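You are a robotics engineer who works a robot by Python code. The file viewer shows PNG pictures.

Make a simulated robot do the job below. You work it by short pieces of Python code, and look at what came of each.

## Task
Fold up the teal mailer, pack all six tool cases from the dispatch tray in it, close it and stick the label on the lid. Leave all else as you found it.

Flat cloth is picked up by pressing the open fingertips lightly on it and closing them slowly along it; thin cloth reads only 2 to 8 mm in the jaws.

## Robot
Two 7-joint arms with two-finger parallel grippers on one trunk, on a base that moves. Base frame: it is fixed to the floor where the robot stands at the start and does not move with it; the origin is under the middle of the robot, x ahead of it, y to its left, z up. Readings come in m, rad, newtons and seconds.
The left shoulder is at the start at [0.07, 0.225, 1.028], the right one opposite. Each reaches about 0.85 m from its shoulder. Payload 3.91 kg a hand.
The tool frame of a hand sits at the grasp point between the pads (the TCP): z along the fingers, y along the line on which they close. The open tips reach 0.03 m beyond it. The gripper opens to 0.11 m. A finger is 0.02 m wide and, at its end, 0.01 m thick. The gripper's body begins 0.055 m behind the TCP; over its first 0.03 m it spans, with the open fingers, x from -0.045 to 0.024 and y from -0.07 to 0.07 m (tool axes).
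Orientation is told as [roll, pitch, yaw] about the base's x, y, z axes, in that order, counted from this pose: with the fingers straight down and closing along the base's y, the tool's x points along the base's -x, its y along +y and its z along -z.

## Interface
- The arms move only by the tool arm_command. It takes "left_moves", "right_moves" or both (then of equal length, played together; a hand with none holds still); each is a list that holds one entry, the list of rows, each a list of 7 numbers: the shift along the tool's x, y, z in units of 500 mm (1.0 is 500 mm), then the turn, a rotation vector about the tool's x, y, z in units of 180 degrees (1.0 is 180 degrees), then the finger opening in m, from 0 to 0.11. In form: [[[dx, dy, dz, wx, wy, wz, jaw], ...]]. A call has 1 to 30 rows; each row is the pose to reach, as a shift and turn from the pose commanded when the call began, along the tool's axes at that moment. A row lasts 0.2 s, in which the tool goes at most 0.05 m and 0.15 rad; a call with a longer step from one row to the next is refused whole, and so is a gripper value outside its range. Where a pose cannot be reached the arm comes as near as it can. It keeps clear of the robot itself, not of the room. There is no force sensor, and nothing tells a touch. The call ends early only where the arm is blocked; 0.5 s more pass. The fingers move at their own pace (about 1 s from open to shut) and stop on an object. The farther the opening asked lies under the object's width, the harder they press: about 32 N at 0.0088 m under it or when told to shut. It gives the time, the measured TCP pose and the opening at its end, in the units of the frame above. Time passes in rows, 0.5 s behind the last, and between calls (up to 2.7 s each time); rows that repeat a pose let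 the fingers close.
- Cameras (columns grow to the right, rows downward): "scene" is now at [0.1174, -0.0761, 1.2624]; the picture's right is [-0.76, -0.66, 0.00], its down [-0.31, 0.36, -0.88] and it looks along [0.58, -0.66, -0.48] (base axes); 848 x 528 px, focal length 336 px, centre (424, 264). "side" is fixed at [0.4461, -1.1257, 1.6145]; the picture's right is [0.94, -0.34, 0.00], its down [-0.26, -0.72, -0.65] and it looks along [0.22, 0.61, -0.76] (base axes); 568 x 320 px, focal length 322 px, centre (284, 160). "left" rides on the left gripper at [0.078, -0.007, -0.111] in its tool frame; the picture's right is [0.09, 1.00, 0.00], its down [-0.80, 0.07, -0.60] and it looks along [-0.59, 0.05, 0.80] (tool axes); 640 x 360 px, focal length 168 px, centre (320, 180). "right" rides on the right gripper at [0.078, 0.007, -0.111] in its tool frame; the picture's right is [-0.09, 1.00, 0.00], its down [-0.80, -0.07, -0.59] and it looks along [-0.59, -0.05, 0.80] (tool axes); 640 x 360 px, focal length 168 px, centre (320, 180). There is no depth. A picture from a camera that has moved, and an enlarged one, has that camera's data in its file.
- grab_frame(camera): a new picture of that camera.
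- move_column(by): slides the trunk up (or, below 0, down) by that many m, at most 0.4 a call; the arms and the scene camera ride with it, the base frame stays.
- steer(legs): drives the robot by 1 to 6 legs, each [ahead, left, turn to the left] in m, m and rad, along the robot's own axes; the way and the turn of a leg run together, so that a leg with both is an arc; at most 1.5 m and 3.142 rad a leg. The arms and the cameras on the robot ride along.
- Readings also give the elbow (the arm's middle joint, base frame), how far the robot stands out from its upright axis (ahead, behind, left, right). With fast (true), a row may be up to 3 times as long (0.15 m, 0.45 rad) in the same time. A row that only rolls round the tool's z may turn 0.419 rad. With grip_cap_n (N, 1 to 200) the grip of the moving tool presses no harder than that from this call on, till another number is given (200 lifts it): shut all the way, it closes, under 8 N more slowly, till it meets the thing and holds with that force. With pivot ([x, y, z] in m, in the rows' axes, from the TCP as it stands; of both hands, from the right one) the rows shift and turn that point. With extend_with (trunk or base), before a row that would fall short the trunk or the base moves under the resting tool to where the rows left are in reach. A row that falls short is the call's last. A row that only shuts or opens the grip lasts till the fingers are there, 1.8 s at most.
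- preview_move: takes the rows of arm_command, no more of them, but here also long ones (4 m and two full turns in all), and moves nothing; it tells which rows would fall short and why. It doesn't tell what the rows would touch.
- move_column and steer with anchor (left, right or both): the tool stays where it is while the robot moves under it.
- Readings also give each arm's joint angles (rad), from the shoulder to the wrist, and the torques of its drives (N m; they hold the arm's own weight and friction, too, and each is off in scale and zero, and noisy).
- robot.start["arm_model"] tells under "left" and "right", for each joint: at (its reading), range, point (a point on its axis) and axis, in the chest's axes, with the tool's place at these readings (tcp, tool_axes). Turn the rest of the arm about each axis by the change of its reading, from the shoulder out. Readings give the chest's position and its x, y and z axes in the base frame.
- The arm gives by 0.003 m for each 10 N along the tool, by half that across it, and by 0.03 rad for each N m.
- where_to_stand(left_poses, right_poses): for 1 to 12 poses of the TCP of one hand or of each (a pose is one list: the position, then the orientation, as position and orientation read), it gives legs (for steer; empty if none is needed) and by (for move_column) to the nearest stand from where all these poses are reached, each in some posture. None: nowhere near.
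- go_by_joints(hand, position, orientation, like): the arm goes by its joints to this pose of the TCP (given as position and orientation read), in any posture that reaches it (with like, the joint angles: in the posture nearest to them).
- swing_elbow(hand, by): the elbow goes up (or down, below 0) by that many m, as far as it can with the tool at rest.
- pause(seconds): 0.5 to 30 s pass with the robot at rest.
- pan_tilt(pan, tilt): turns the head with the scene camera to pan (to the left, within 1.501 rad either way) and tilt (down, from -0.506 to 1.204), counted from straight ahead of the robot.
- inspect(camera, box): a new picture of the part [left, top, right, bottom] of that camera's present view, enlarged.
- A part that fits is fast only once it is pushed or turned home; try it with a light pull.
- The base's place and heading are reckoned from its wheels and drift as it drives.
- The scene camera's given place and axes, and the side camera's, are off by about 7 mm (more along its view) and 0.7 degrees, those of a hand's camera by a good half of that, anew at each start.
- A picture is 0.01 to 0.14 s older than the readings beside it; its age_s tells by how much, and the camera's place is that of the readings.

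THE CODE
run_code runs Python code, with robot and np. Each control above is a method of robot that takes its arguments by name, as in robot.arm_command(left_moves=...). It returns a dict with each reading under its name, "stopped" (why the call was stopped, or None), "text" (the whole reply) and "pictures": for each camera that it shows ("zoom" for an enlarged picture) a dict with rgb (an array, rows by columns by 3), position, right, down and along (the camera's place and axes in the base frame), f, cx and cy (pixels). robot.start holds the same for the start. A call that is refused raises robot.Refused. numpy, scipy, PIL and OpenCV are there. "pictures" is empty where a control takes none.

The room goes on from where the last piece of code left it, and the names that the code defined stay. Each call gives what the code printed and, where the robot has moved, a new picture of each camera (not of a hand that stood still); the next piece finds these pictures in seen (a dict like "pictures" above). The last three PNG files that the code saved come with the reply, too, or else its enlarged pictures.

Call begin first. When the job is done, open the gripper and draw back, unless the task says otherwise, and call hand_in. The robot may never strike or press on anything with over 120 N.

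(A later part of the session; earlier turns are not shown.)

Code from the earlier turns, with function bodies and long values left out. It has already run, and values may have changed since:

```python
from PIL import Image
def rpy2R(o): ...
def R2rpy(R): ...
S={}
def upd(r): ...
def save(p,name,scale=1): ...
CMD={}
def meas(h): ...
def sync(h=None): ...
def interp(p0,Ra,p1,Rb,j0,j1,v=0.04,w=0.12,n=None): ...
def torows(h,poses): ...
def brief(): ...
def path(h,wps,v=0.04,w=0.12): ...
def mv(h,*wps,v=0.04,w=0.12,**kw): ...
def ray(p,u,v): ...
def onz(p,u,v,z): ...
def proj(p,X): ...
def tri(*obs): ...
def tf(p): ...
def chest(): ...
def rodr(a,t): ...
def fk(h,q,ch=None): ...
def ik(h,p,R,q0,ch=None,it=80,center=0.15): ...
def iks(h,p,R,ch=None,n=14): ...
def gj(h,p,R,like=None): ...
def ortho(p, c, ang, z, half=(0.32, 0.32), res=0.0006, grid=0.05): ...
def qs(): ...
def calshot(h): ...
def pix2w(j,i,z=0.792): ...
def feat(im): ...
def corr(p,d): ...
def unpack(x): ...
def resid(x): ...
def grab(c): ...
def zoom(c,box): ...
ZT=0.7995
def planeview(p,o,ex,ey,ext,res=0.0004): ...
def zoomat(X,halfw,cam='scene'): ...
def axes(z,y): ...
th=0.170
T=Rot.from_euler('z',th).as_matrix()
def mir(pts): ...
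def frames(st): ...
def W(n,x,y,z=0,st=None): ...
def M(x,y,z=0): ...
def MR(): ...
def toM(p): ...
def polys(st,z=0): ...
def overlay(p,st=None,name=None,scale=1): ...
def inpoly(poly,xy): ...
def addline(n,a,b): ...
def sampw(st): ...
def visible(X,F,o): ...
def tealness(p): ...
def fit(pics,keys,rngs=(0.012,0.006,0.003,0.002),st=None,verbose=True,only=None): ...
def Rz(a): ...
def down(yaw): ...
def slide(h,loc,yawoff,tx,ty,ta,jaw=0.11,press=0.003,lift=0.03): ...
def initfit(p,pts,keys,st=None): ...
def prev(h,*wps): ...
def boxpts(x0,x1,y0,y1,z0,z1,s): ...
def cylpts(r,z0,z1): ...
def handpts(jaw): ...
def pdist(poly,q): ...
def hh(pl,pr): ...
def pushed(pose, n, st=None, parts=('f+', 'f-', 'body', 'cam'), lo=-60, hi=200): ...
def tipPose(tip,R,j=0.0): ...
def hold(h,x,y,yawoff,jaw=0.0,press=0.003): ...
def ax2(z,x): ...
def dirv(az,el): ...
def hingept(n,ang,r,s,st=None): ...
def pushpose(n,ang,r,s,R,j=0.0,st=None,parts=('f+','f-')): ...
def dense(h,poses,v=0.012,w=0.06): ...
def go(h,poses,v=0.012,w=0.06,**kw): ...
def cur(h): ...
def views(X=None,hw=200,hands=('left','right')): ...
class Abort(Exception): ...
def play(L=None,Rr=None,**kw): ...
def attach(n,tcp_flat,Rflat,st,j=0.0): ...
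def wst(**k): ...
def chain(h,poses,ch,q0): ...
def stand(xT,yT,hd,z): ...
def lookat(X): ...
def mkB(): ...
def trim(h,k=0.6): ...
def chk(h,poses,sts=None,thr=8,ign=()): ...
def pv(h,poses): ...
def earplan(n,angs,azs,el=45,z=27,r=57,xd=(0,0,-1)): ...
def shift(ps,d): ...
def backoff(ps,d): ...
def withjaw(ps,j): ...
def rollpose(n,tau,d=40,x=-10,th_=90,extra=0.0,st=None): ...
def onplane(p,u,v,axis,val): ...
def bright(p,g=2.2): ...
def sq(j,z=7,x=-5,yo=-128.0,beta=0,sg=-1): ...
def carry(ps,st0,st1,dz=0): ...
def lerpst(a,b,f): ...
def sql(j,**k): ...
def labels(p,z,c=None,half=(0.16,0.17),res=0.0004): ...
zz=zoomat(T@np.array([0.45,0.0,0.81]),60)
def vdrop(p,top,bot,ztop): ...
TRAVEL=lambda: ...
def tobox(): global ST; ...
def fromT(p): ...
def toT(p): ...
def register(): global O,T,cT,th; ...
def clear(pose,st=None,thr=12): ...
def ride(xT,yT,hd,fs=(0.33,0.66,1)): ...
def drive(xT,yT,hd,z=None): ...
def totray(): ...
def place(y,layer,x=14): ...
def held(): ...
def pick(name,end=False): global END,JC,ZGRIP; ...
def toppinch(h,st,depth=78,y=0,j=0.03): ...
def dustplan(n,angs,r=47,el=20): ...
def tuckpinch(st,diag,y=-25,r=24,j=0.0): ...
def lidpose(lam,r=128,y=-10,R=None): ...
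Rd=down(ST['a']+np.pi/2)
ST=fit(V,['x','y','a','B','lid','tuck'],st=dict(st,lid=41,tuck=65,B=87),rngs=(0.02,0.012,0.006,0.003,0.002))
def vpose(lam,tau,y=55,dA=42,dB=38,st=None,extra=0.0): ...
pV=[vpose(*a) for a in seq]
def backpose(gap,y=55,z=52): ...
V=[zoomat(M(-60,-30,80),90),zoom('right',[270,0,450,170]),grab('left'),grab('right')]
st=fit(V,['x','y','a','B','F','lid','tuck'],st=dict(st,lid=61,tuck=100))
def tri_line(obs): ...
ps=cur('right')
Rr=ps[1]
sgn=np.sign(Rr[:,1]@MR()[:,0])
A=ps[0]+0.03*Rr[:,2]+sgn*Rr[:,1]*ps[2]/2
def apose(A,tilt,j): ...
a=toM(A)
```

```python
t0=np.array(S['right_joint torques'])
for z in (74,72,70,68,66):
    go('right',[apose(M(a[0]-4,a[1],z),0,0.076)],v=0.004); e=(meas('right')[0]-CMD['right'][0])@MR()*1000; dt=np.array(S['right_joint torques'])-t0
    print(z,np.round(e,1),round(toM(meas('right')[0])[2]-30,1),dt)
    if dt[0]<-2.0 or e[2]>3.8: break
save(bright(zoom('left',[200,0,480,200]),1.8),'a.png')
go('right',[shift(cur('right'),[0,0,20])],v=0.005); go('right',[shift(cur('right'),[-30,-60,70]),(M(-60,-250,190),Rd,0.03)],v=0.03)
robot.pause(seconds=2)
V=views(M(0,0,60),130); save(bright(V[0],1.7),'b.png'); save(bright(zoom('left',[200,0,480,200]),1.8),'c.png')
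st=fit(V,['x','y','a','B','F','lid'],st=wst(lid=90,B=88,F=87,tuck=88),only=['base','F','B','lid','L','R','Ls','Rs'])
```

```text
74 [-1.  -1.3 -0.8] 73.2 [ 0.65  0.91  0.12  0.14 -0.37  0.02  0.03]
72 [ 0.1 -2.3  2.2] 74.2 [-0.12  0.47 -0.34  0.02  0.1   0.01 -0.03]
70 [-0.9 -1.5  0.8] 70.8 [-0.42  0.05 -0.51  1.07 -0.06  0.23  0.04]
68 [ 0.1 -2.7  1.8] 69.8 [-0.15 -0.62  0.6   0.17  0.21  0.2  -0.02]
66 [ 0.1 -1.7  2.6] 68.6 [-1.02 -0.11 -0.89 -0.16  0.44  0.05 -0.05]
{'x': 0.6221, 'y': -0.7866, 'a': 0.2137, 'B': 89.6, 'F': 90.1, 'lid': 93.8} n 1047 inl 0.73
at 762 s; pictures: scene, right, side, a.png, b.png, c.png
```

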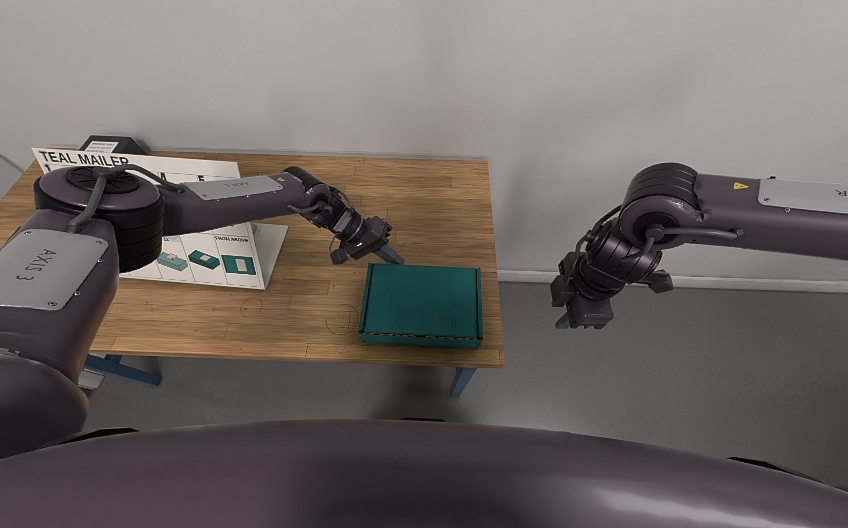

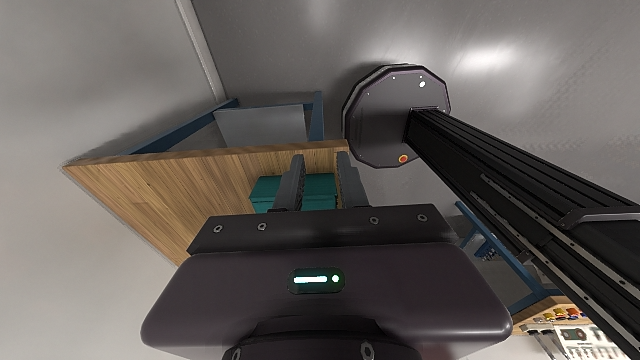

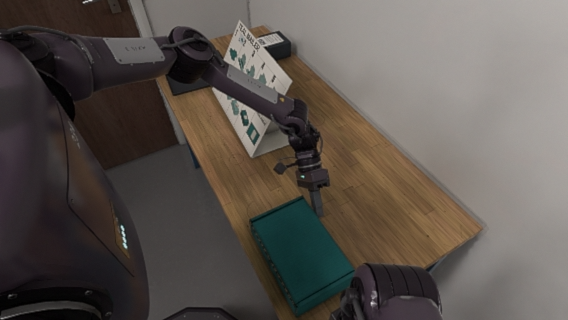

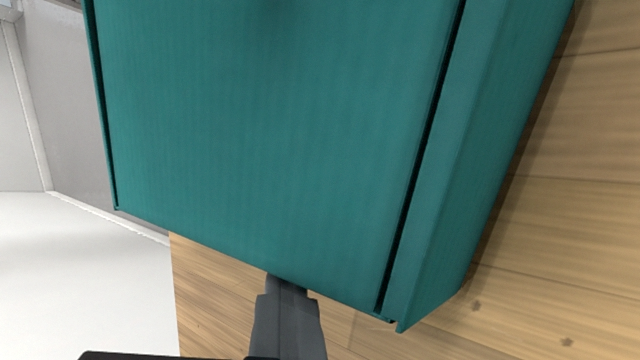

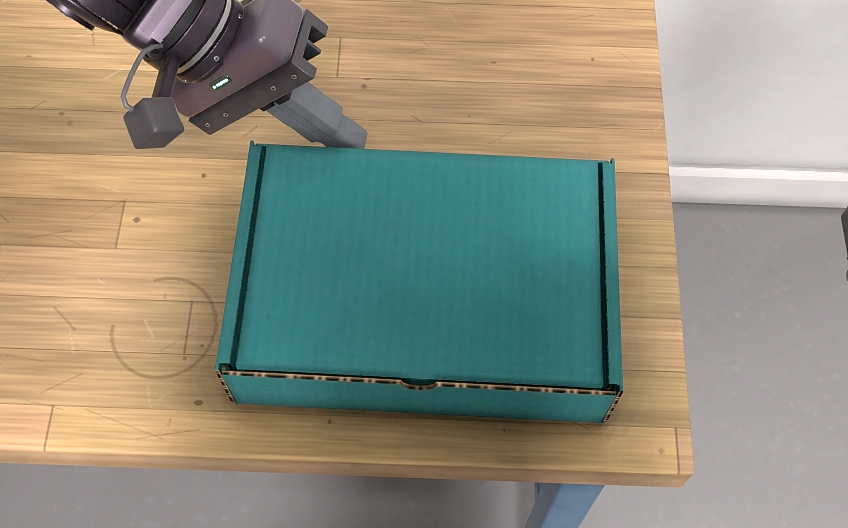

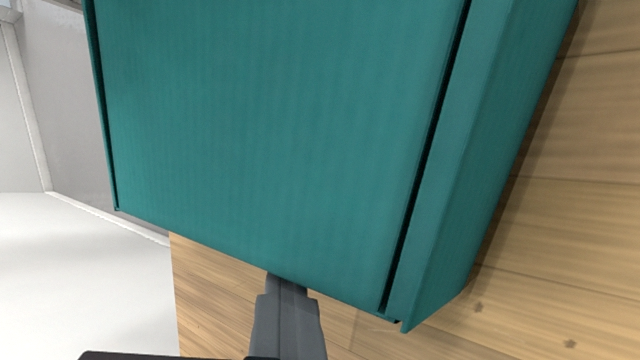

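```python
go('left',[shift(cur('left'),[15,8,10])],v=0.008); go('left',[shift(cur('left'),[-10,40,70]),(fromT([0.42,-0.72,1.04]),down(th-0.6),0.03)],v=0.03,w=0.12)
robot.pause(seconds=2)
V=views(M(0,0,60),130); ST=fit(V,['x','y','a','B','F','lid'],st=st,only=['base','F','B','lid','L','R','Ls','Rs']); save(bright(V[0],1.7),'b.png')
BOXT=toT([ST['x'],ST['y'],0]); BOXA=ST['a']-th; print(BOXT,BOXA)
bz=zoomat(fromT([0.53,-0.46,0.86]),50)
ex_=T@np.array([-0.07,-1,0]); ex_/=np.linalg.norm(ex_); ey_=-(T@np.array([0.15,-0.01,0.263])); ey_/=np.linalg.norm(ey_)
Image.fromarray(planeview(bz,fromT([0.503,-0.507,0.802]),ex_,ey_,(-0.20,0.01,-0.15,0.0),res=0.0002)).save('a.png')
```

```text
{'x': 0.6218, 'y': -0.7869, 'a': 0.2132, 'B': 89.2, 'F': 90.8, 'lid': 96.6} n 1192 inl 0.69
[ 0.47 -0.89  0.  ] -0.01625495903831839
at 768 s; pictures: scene, left, side, b.png, a.png
```

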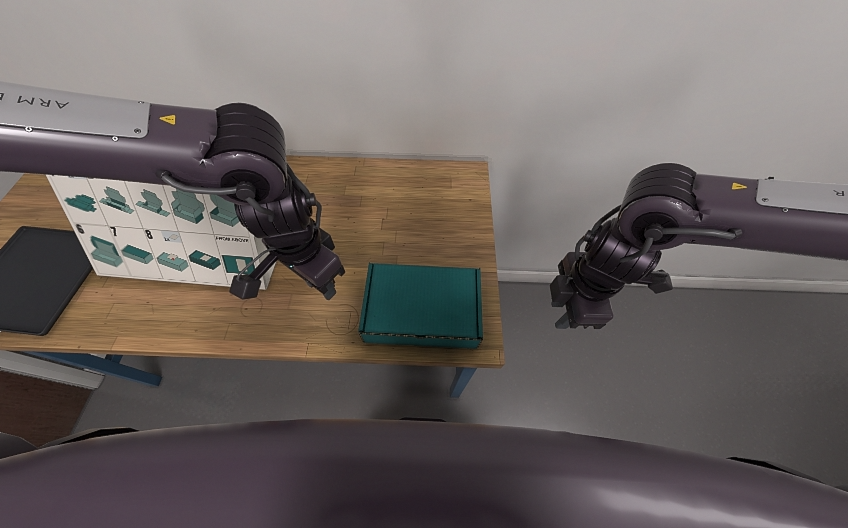

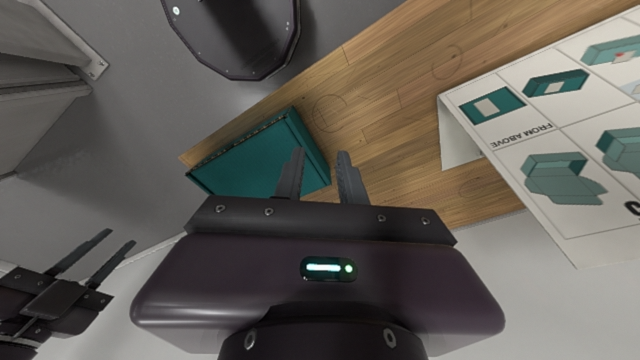

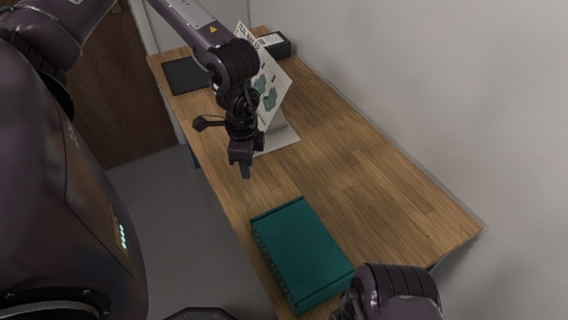

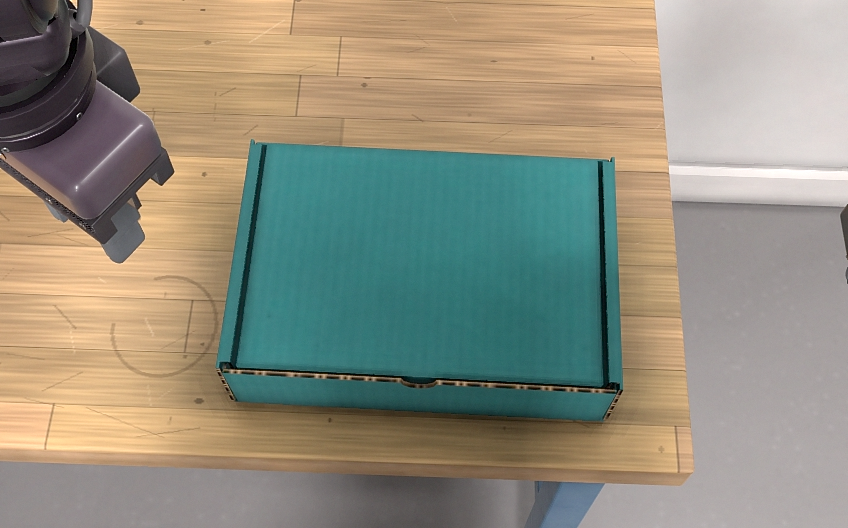

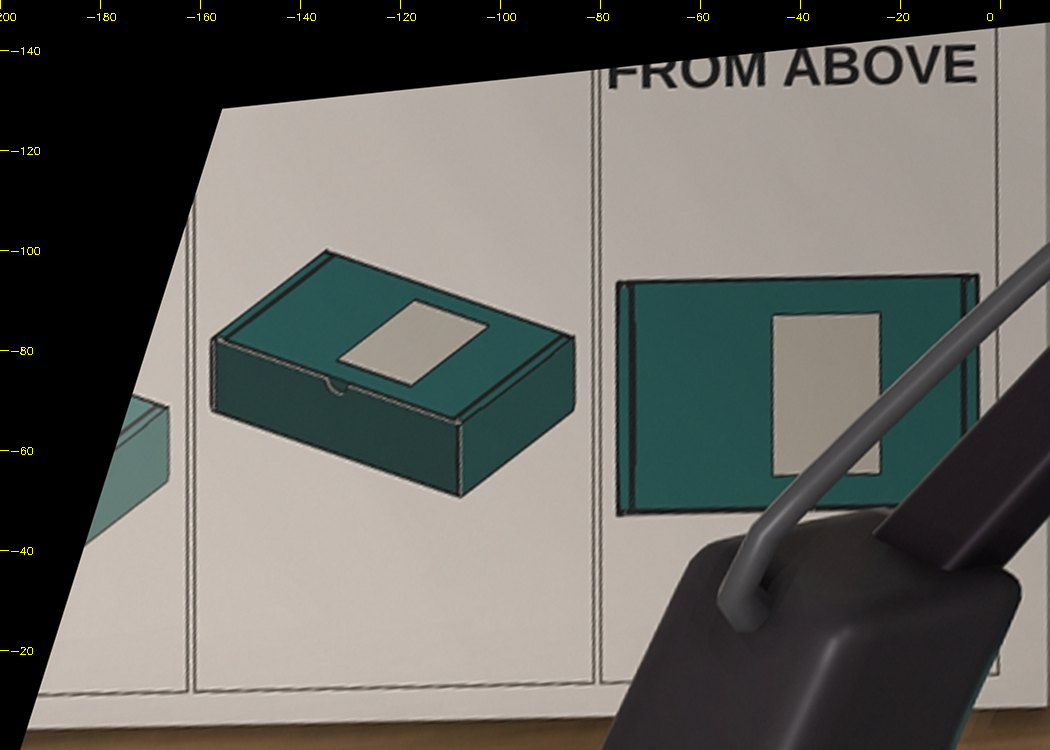

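```python
ST.update(lid=92.,B=88.5,F=88.5,tuck=87.)
go('right',[(fromT([0.40,-1.13,1.06]),down(th+1.2),0.03)],v=0.035,w=0.12)
assert ride(0.055,-0.20,0.0,fs=np.linspace(0.1,1,10)); drive(0.055,-0.20,0.0,1.27); lookat(fromT([0.8,0.03,0.87]))
ls1=zoomat(fromT([0.86,0.03,0.86]),55)
w=[(fromT([0.60,0.06,0.98]),down(th-0.3),0.03),(fromT([0.74,0.045,0.99]),rpy2R([0,-0.35,th]),0.03)]
chk('left',dense('left',w,0.03,0.1)); assert pv('left',w); go('left',w,v=0.035,w=0.12); trim('left'); qs(); print(toT(S['left_elbow']))
ll1=zoomat(fromT([0.85,0.03,0.87]),90,'left'); save(ls1,'a.png'); save(ll1,'b.png')
```

```text
stand [ 0.06  -0.195  0.   ] 0.001 1.2705
chk left {}
PREV every row is in reach
qL [ 1.782  0.534 -2.091  1.185 -0.972  0.091  2.29 ] qR [ 1.84   1.051 -2.023  2.25  -1.316 -0.037  1.529]
[0.4   0.167 1.318]
at 780 s; pictures: scene, right, left, side, a.png, b.png
```

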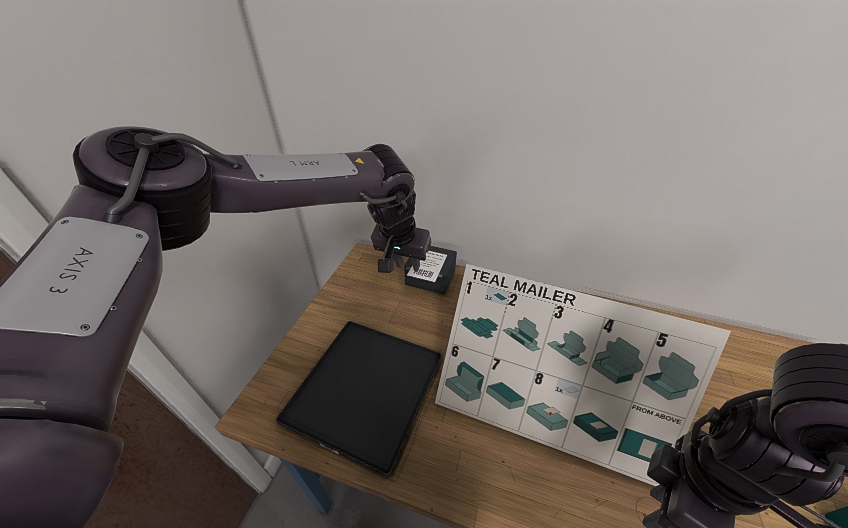

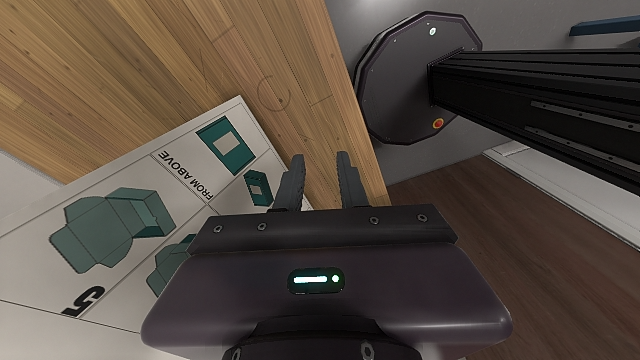

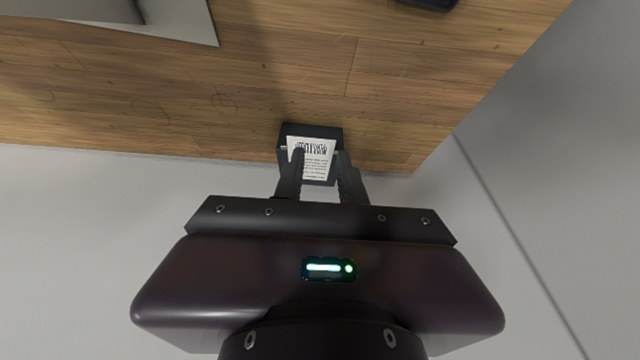

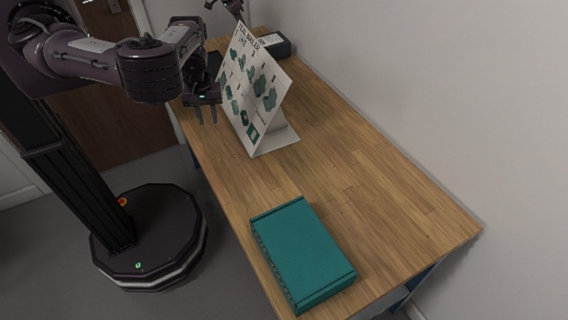

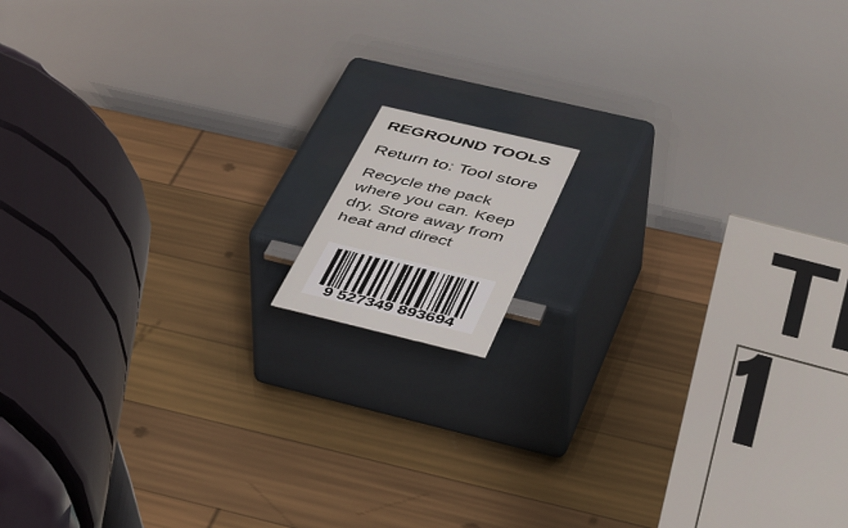

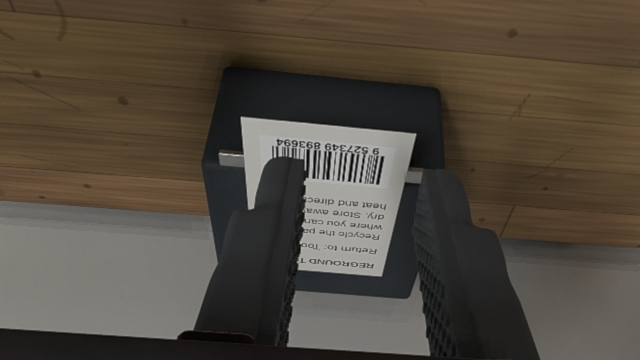

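```python
print('disp bottom',toT(onz(ls1,257,382,ZT)),toT(onz(ls1,562,458,ZT)),toT(onz(ll1,440,88,ZT)),toT(onz(ll1,224,68,ZT)))
for n,a_,b_ in (('FL',(271,306),(416,133)),('FR',(486,358),(241,117)),('BL',(382,106),(381,277)),('barR',(541,321),(219,152))):
    X,r=tri((ls1,*a_),(ll1,*b_)); print(n,toT(X),r)
go('left',[(fromT([0.74,0.045,1.0]),rpy2R([0,-0.1,th-0.8]),0.04),(fromT([0.78,0.05,0.98]),down(th-1.57),0.04)],v=0.03,w=0.12); trim('left')
ll2=zoomat(fromT([0.85,0.03,0.87]),110,'left'); save(ll2,'b.png')
```

```text
disp bottom [0.843 0.091 0.799] [ 0.843 -0.026  0.799] [0.844 0.092 0.799] [ 0.844 -0.028  0.799]
FL [0.808 0.07  0.875] [array([ 0.1, -0.2]), array([ 0. , -0.2])]
FR [ 0.808 -0.005  0.875] [array([ 0. , -0.1]), array([-0. , -0.1])]
BL [0.917 0.068 0.879] [array([-0.3, -0.6]), array([-0.3, -0.4])]
barR [ 0.832 -0.018  0.874] [array([-0.1,  0.6]), array([-0.1,  0.4])]
NOTE: None ['left hand out of reach, approached as far as the arm can: row 11 (row 11: joint 3 at its end (1 is at the shoulder); short by 0.008 m and 0.105 rad)']
left [0.685 0.192 0.991] [ 0.01  -0.063 -0.901] jaw 0.0401 err [0. 0. 0.]
right [ 0.469 -0.344  0.97 ] [-0.003 -0.003  1.432] jaw 0.0301 err [ 0.4  0.2 -1.1]
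qL [ 1.62   0.059 -2.485  0.314 -1.166  0.904  0.894] qR [ 1.836  1.051 -2.025  2.25  -1.312 -0.04   1.527]
Traceback (most recent call last):
  File "code101", line 5, in <module>
    go('left',[(fromT([0.74,0.045,1.0]),rpy2R([0,-0.1,th-0.8]),0.04),(fromT([0.78,0.05,0.98]),down(th-1.57),0.04)],v=0.03,w=0.12); trim('left')
    ~~^^^^^^^^^^^^^^^^^^^^^^^^^^^^^^^^^^^^^^^^^^^^^^^^^^^^^^^^^^^^^^^^^^^^^^^^^^^^^^^^^^^^^^^^^^^^^^^^^^^^^^^^^^^^^^^^^^^^^^^^^^^
  File "code28", line 20, in go
    s=dense(h,poses,v,w); return play(L=s,**kw) if h=='left' else play(Rr=s,**kw)
                                 ~~~~^^^^^^^^^^
  File "code32", line 5, in play
    if not _play(L,Rr,**kw): brief(); qs(); raise Abort()
                                            ^^^^^^^^^^^^^
Abort
at 783 s; pictures: scene, left, side
```

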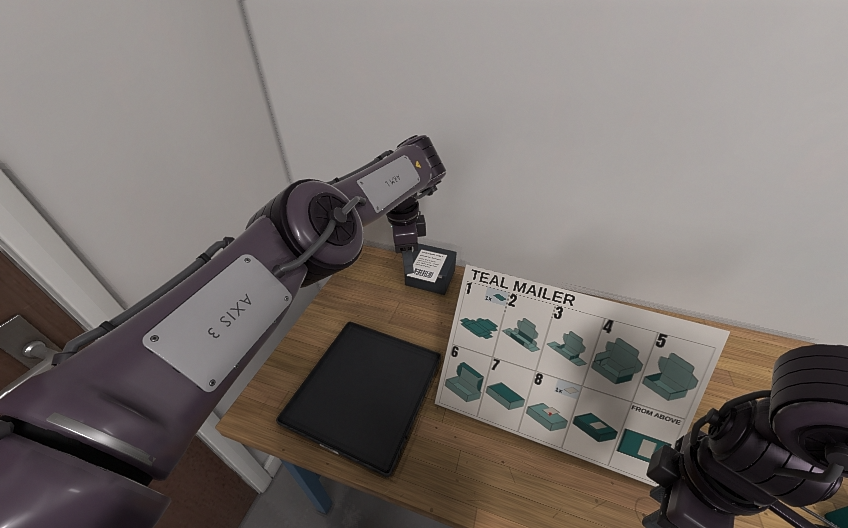

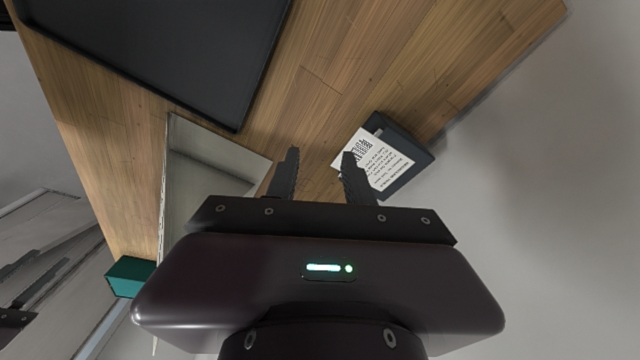

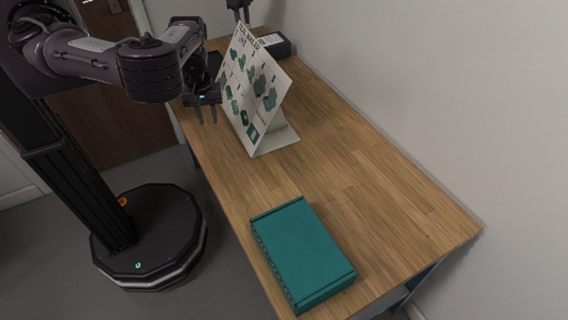

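```python
ll2=zoom('left',[315,100,455,210]); save(ll2,'a.png')
def labcorners(p):
    im=np.asarray(p['rgb']).astype(np.float32); mn=im.min(-1); m=((mn>0.6*np.percentile(mn,99))&(im.max(-1)-mn<0.2*im.max(-1))).astype(np.uint8)
    return m
go('left',[(fromT([0.66,0.06,1.04]),rpy2R([0,-0.4,th-0.6]),0.03)],v=0.035,w=0.12)
go('right',[shift(cur('right'),[0,0,50])],v=0.03)
upd(robot.move_column(by=-0.06)); sync()
RLb=T@ax2([1,0,0],[0,1,0])
LABF=np.array([0.808,0.0325,0.875])
g0=tipPose(fromT(LABF+[0.020,0,0]),RLb,0.024)
w=[tipPose(fromT([0.74,0.04,0.95]),T@ax2(dirv(0,35),[0,1,0]),0.024),shift(backoff(g0,60),[0,0,25]),backoff(g0,45)]
chk('left',dense('left',w+[g0],0.02,0.1)); pv('left',w+[g0])
```

```text
chk left {}
PREV every row is in reach
at 788 s; pictures: scene, right, left, side, a.png
```

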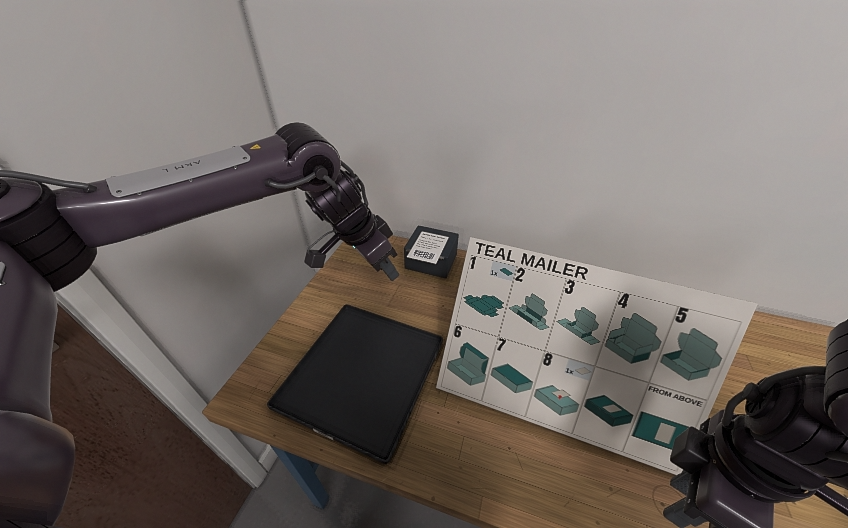

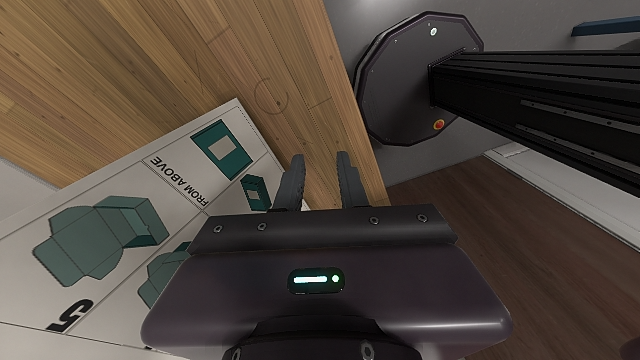

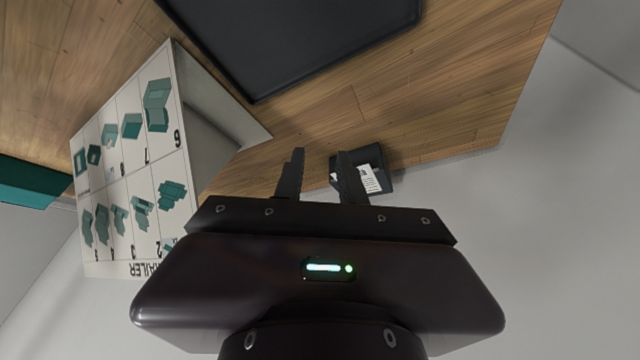

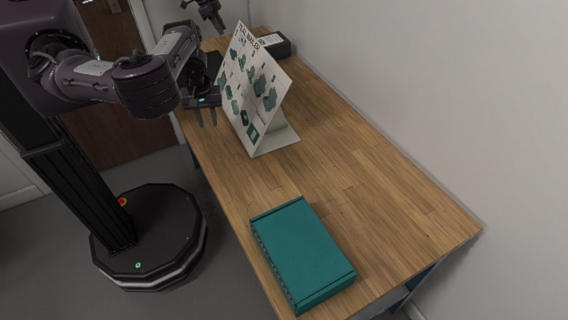

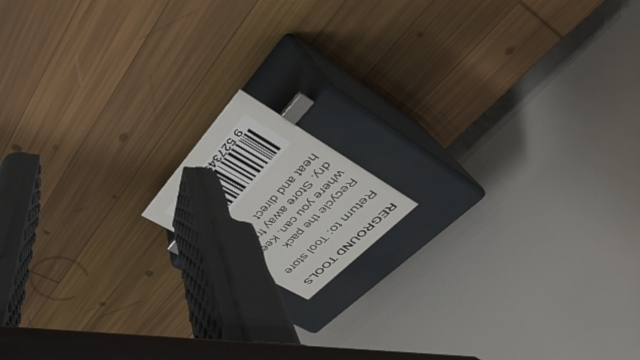

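```python
brief()
print(w)
print(g0, toT(g0[0]))
print(cur('left'), toT(cur('left')[0]))
p=grab('scene'); save(p,'a.png')
p=grab('side'); save(p,'b.png')
p=grab('left'); save(p,'c.png')
```

```text
left [0.588 0.181 0.982] [ 0.006 -0.4   -0.375] jaw 0.0298 err [0. 0. 0.]
right [ 0.466 -0.346  0.96 ] [-0.003 -0.003  1.432] jaw 0.0301 err [0. 0. 0.]
[(array([0.649, 0.175, 0.967]), array([[-0.227,  0.559,  0.798],
       [ 0.974,  0.13 ,  0.186],
       [ 0.   ,  0.819, -0.574]]), 0.024), (array([0.673, 0.173, 0.9  ]), array([[-0.227,  0.   ,  0.974],
       [ 0.974,  0.   ,  0.227],
       [ 0.   ,  1.   ,  0.   ]]), 0.024), (array([0.688, 0.176, 0.875]), array([[-0.227,  0.   ,  0.974],
       [ 0.974,  0.   ,  0.227],
       [ 0.   ,  1.   ,  0.   ]]), 0.024)]
(array([0.731, 0.186, 0.875]), array([[-0.227,  0.   ,  0.974],
       [ 0.974,  0.   ,  0.227],
       [ 0.   ,  1.   ,  0.   ]]), 0.024) [0.798 0.033 0.875]
(array([0.588, 0.181, 0.982]), array([[-0.857,  0.364,  0.365],
       [ 0.337,  0.931, -0.137],
       [-0.389,  0.006, -0.921]]), 0.03) [0.657 0.06  0.982]
<lambda> ()
at 788 s; pictures: a.png, b.png, c.png
```

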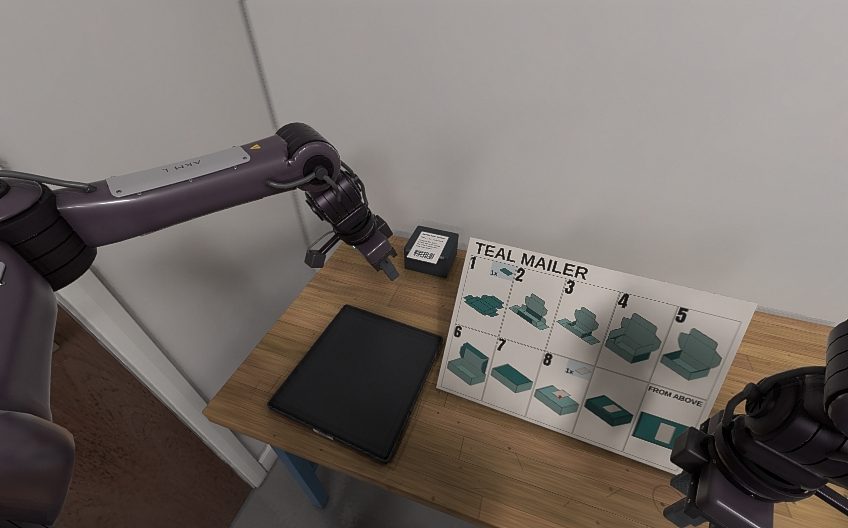

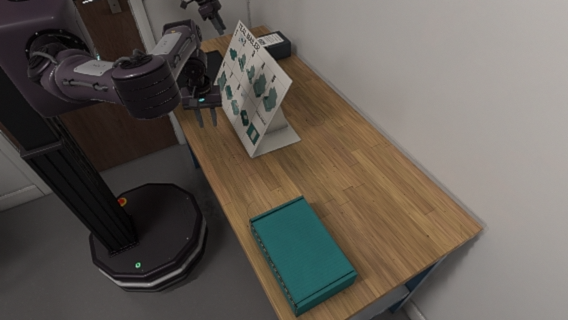

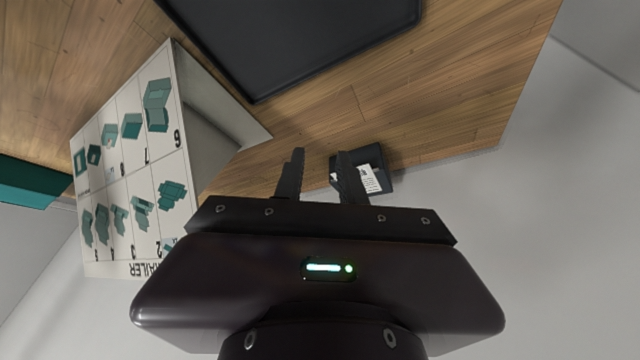

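```python
go('left',w,v=0.025,w=0.09)
trim('left'); brief()
pl=grab('left'); save(pl,'a.png')
zs=zoomat(fromT(np.array([0.80,0.03,0.875])),0.12); save(zs,'b.png')
print(toT(meas('left')[0]))
```

```text
left [0.69  0.177 0.874] [ 1.572  0.002 -1.338] jaw 0.0239 err [ 1.   0.3 -0.4]
right [ 0.467 -0.346  0.959] [-0.003 -0.003  1.432] jaw 0.0301 err [ 0.5  0.2 -0.4]
[0.756 0.033 0.874]
at 793 s; pictures: scene, left, side, a.png, b.png
```

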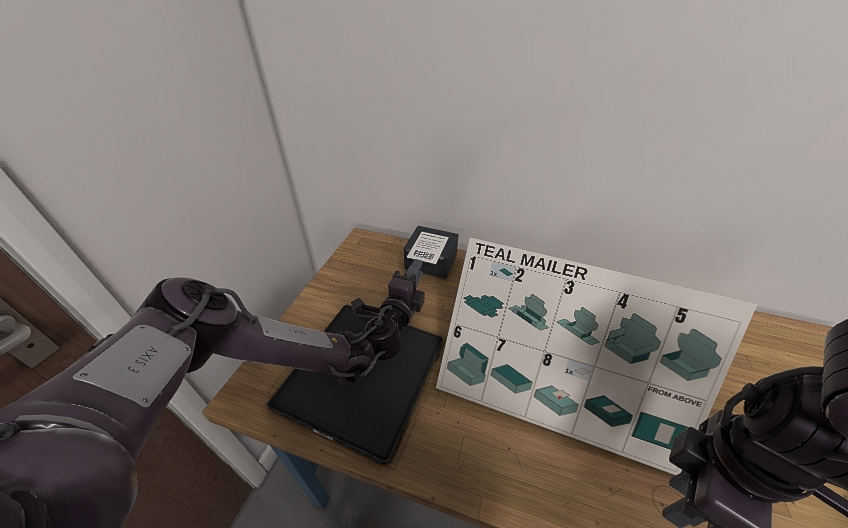

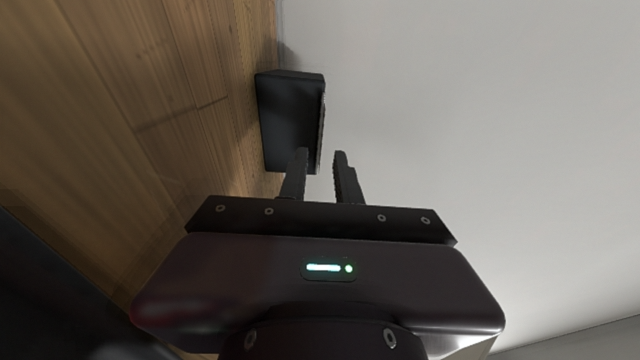

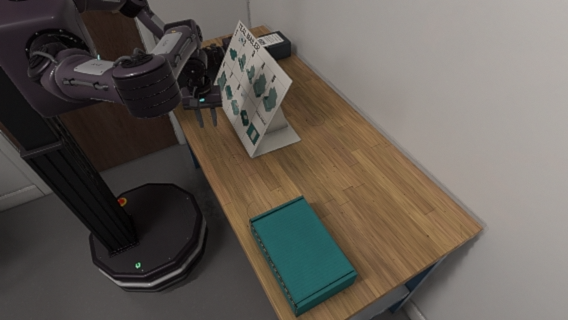

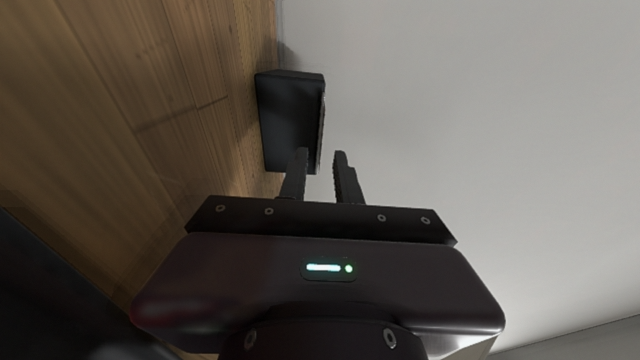

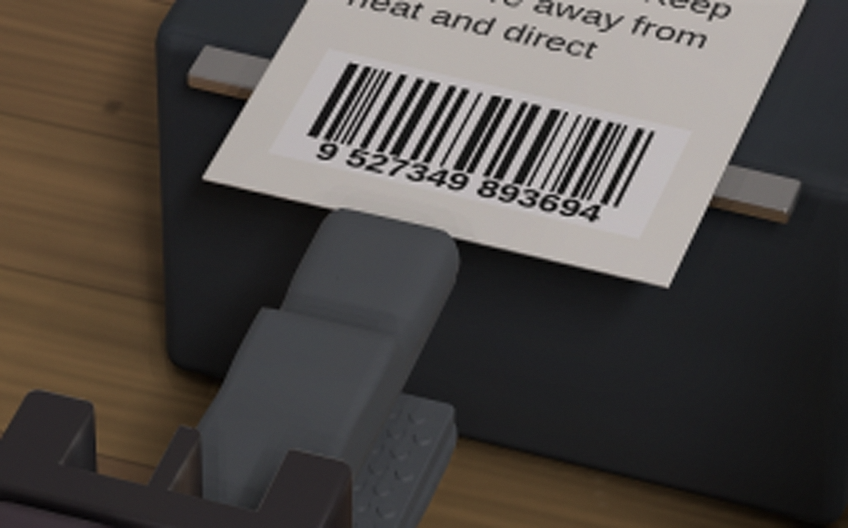

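```python
zl=zoom('left',[250,80,390,190]); 
def dots(p,pts,name,g=1.0):
    import cv2
    im=np.clip(p['rgb'].astype(float)*g,0,255).astype(np.uint8).copy()
    for X,c in pts:
        u,v=proj(p,X)[:2]
        cv2.circle(im,(int(round(u)),int(round(v))),2,c,-1)
    from PIL import Image
    Image.fromarray(im).save(name)
pts=[(fromT(np.array([x,y,z])),(255,0,0)) for x,y,z in [(0.808,-0.005,0.875),(0.808,0.07,0.875),(0.922,-0.005,0.878),(0.922,0.07,0.878)]]
m=meas('left')
for sx in (-1,1):
  for sy in (-1,1):
    pts.append((m[0]+m[1]@np.array([0.01*sx,0.012*sy,0.03]),(0,255,0)))
dots(zl,pts,'a.png',1.6)
dots(zs,pts,'b.png',1.0)
zz=zoomat(fromT(np.array([0.86,0.03,0.875])),0.12); dots(zz,pts,'c.png')
```

```text
Traceback (most recent call last):
  File "code105", line 17, in <module>
    zz=zoomat(fromT(np.array([0.86,0.03,0.875])),0.12); dots(zz,pts,'c.png')
  File "code19", line 17, in zoomat
    return zoom(cam,[u-halfw,v-hh,u+halfw,v+hh])
  File "code18", line 3, in zoom
    def zoom(c,box): return corr(robot.inspect(camera=c,box=list(map(int,box)))['pictures']['zoom'],DC[c])
                                 ~~~~~~~~~~~~~^^^^^^^^^^^^^^^^^^^^^^^^^^^^^^^^^
Refused: the box must be [left, top, right, bottom]
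at 793 s; pictures: a.png, b.png
```

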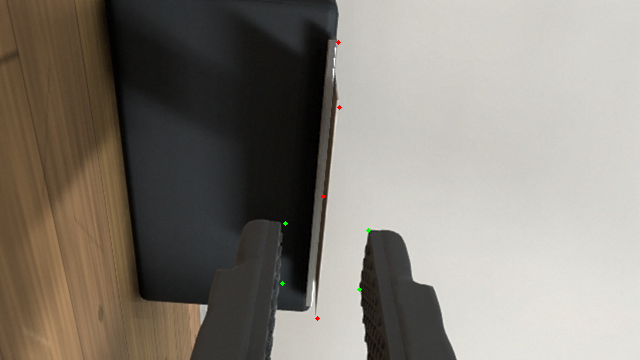

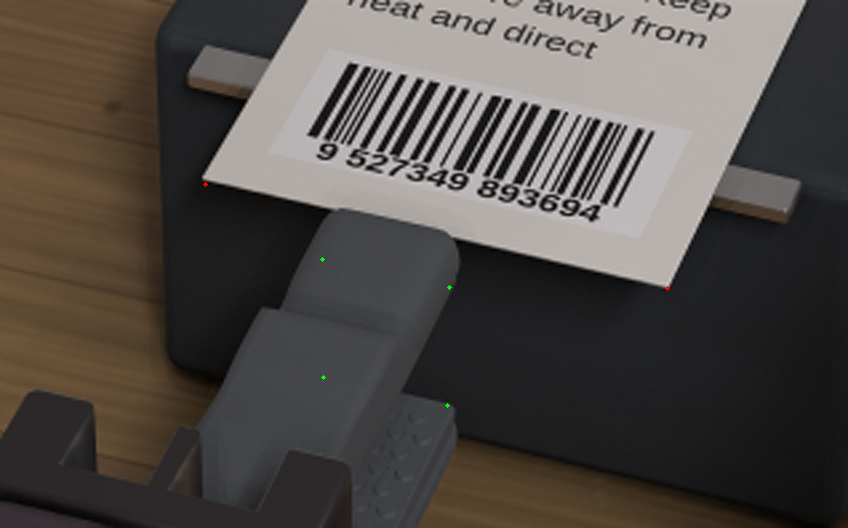

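```python
LABF=np.array(LABF)
g0=tipPose(fromT(LABF+[0.018,0,0]),RLb,0.024)
go('left',[g0],v=0.010)
trim('left'); brief()
print(toT(meas('left')[0]))
zl=zoom('left',[250,80,390,190]); 
m=meas('left')
pts=[(fromT(np.array([x,y,z])),(255,0,0)) for x,y,z in [(0.808,-0.005,0.875),(0.808,0.07,0.875),(0.922,-0.005,0.878),(0.922,0.07,0.878)]]
for sx in (-1,1):
  for sy in (-1,1):
    pts.append((m[0]+m[1]@np.array([0.01*sx,0.012*sy,0.03]),(0,255,0)))
dots(zl,pts,'a.png',1.6)
zz=zoomat(fromT(np.array([0.85,0.03,0.875])),45); dots(zz,pts,'b.png')
```

```text
left [0.732 0.186 0.875] [ 1.572  0.    -1.338] jaw 0.0239 err [0.8 0.1 0.2]
right [ 0.467 -0.346  0.959] [-0.003 -0.003  1.432] jaw 0.0301 err [ 0.3  0.2 -0.4]
[0.798 0.032 0.875]
at 795 s; pictures: scene, left, side, a.png, b.png
```

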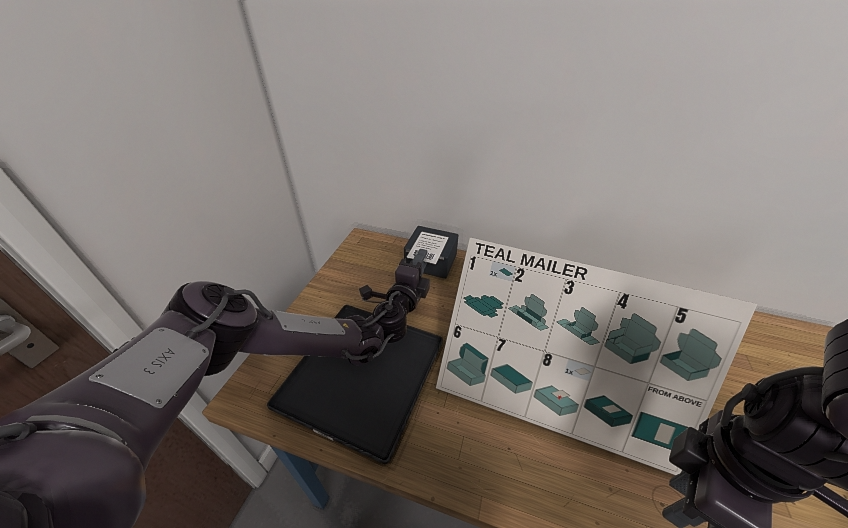

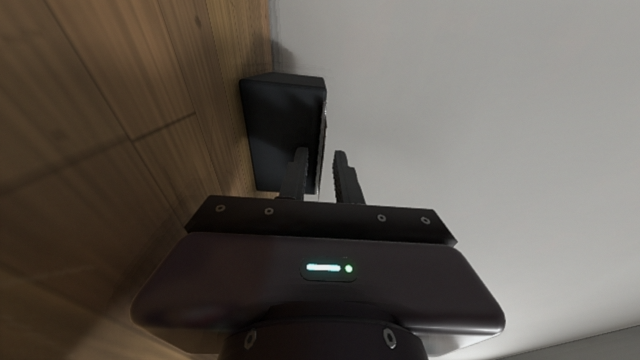

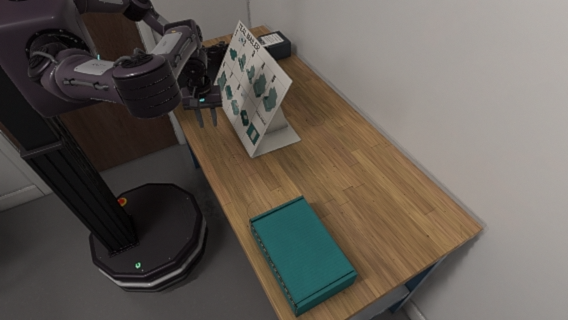

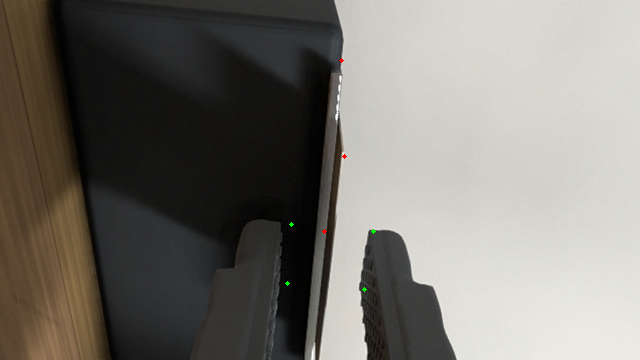

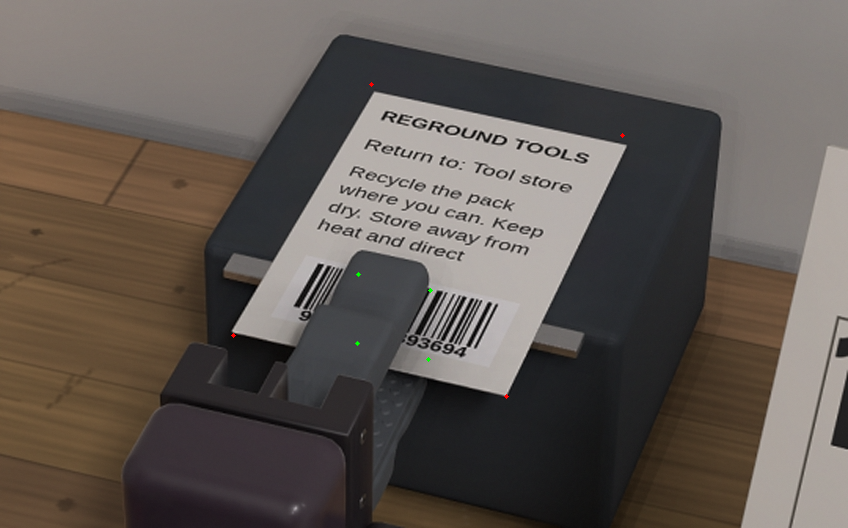

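```python
c=cur('left')
go('left',[(c[0],c[1],0.008)]); 
go('left',[(c[0],c[1],0.0)]); robot.pause(seconds=1.0)
brief()
zl=zoom('left',[250,80,390,190]); save(bright(zl,1.5) if False else zl,'a.png')
zz=zoomat(fromT(np.array([0.85,0.03,0.875])),45); save(zz,'b.png')
for nm,(u,v) in dict(FL=(233,333),FR=(506,395),BL=(374,92),BR=(627,145)).items():
    print(nm,toT(onz(zz,u,v,0.875)))
```

```text
left [0.732 0.186 0.875] [ 1.574  0.    -1.338] jaw 0.0002 err [0.8 0.1 0.1]
right [ 0.467 -0.346  0.959] [-0.003 -0.003  1.432] jaw 0.0301 err [ 0.3 -0.1 -0.4]
FL [0.809 0.07  0.875]
FR [ 0.808 -0.005  0.875]
BL [0.923 0.069 0.875]
BR [ 0.922 -0.007  0.875]
at 797 s; pictures: scene, left, side, a.png, b.png
```

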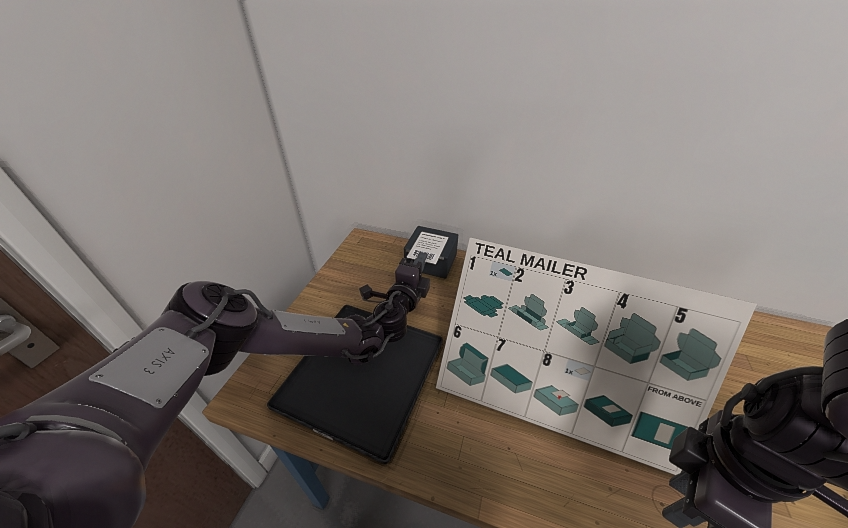

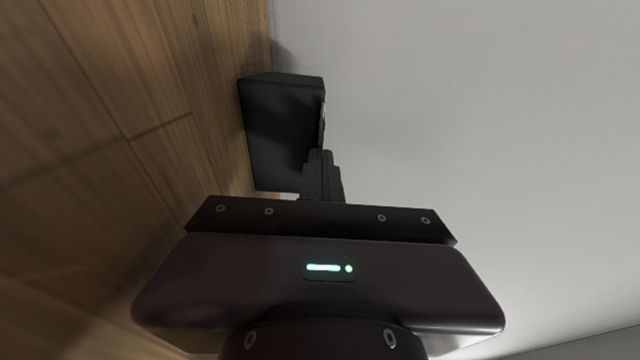

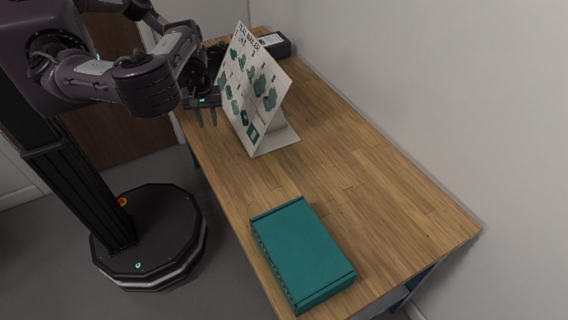

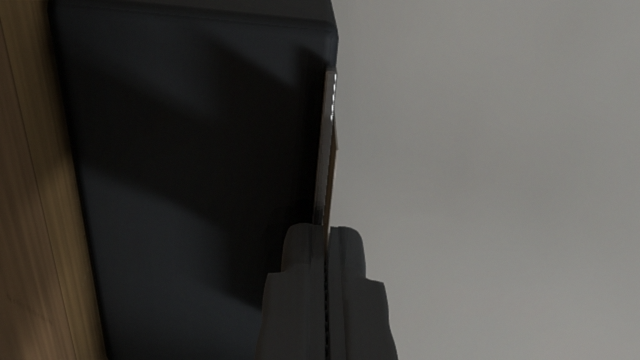

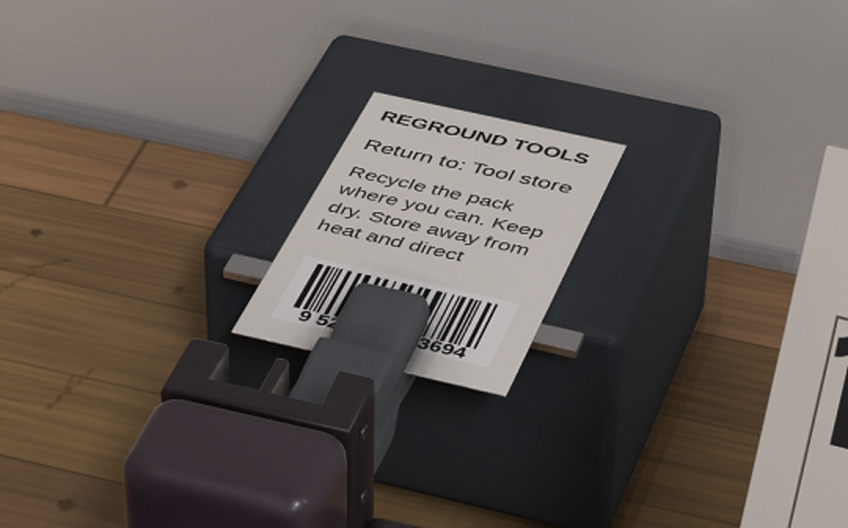

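```python
GL=meas('left'); GLT=toT(GL[0]).copy()
c=cur('left')
go('left',[(c[0]+T@np.array([-0.020,0,0.008]),c[1],0.0)],v=0.004)
brief()
zl=zoom('left',[250,80,390,190]); save(zl,'a.png')
zz=zoomat(fromT(np.array([0.85,0.03,0.875])),45); save(zz,'b.png')
```

```text
left [0.712 0.179 0.882] [ 1.57   0.002 -1.338] jaw 0.0002 err [ 0.2 -2.  -1.1]
right [ 0.467 -0.346  0.959] [-0.003 -0.003  1.432] jaw 0.0301 err [ 0.2  0.2 -0.3]
at 799 s; pictures: scene, left, side, a.png, b.png
```

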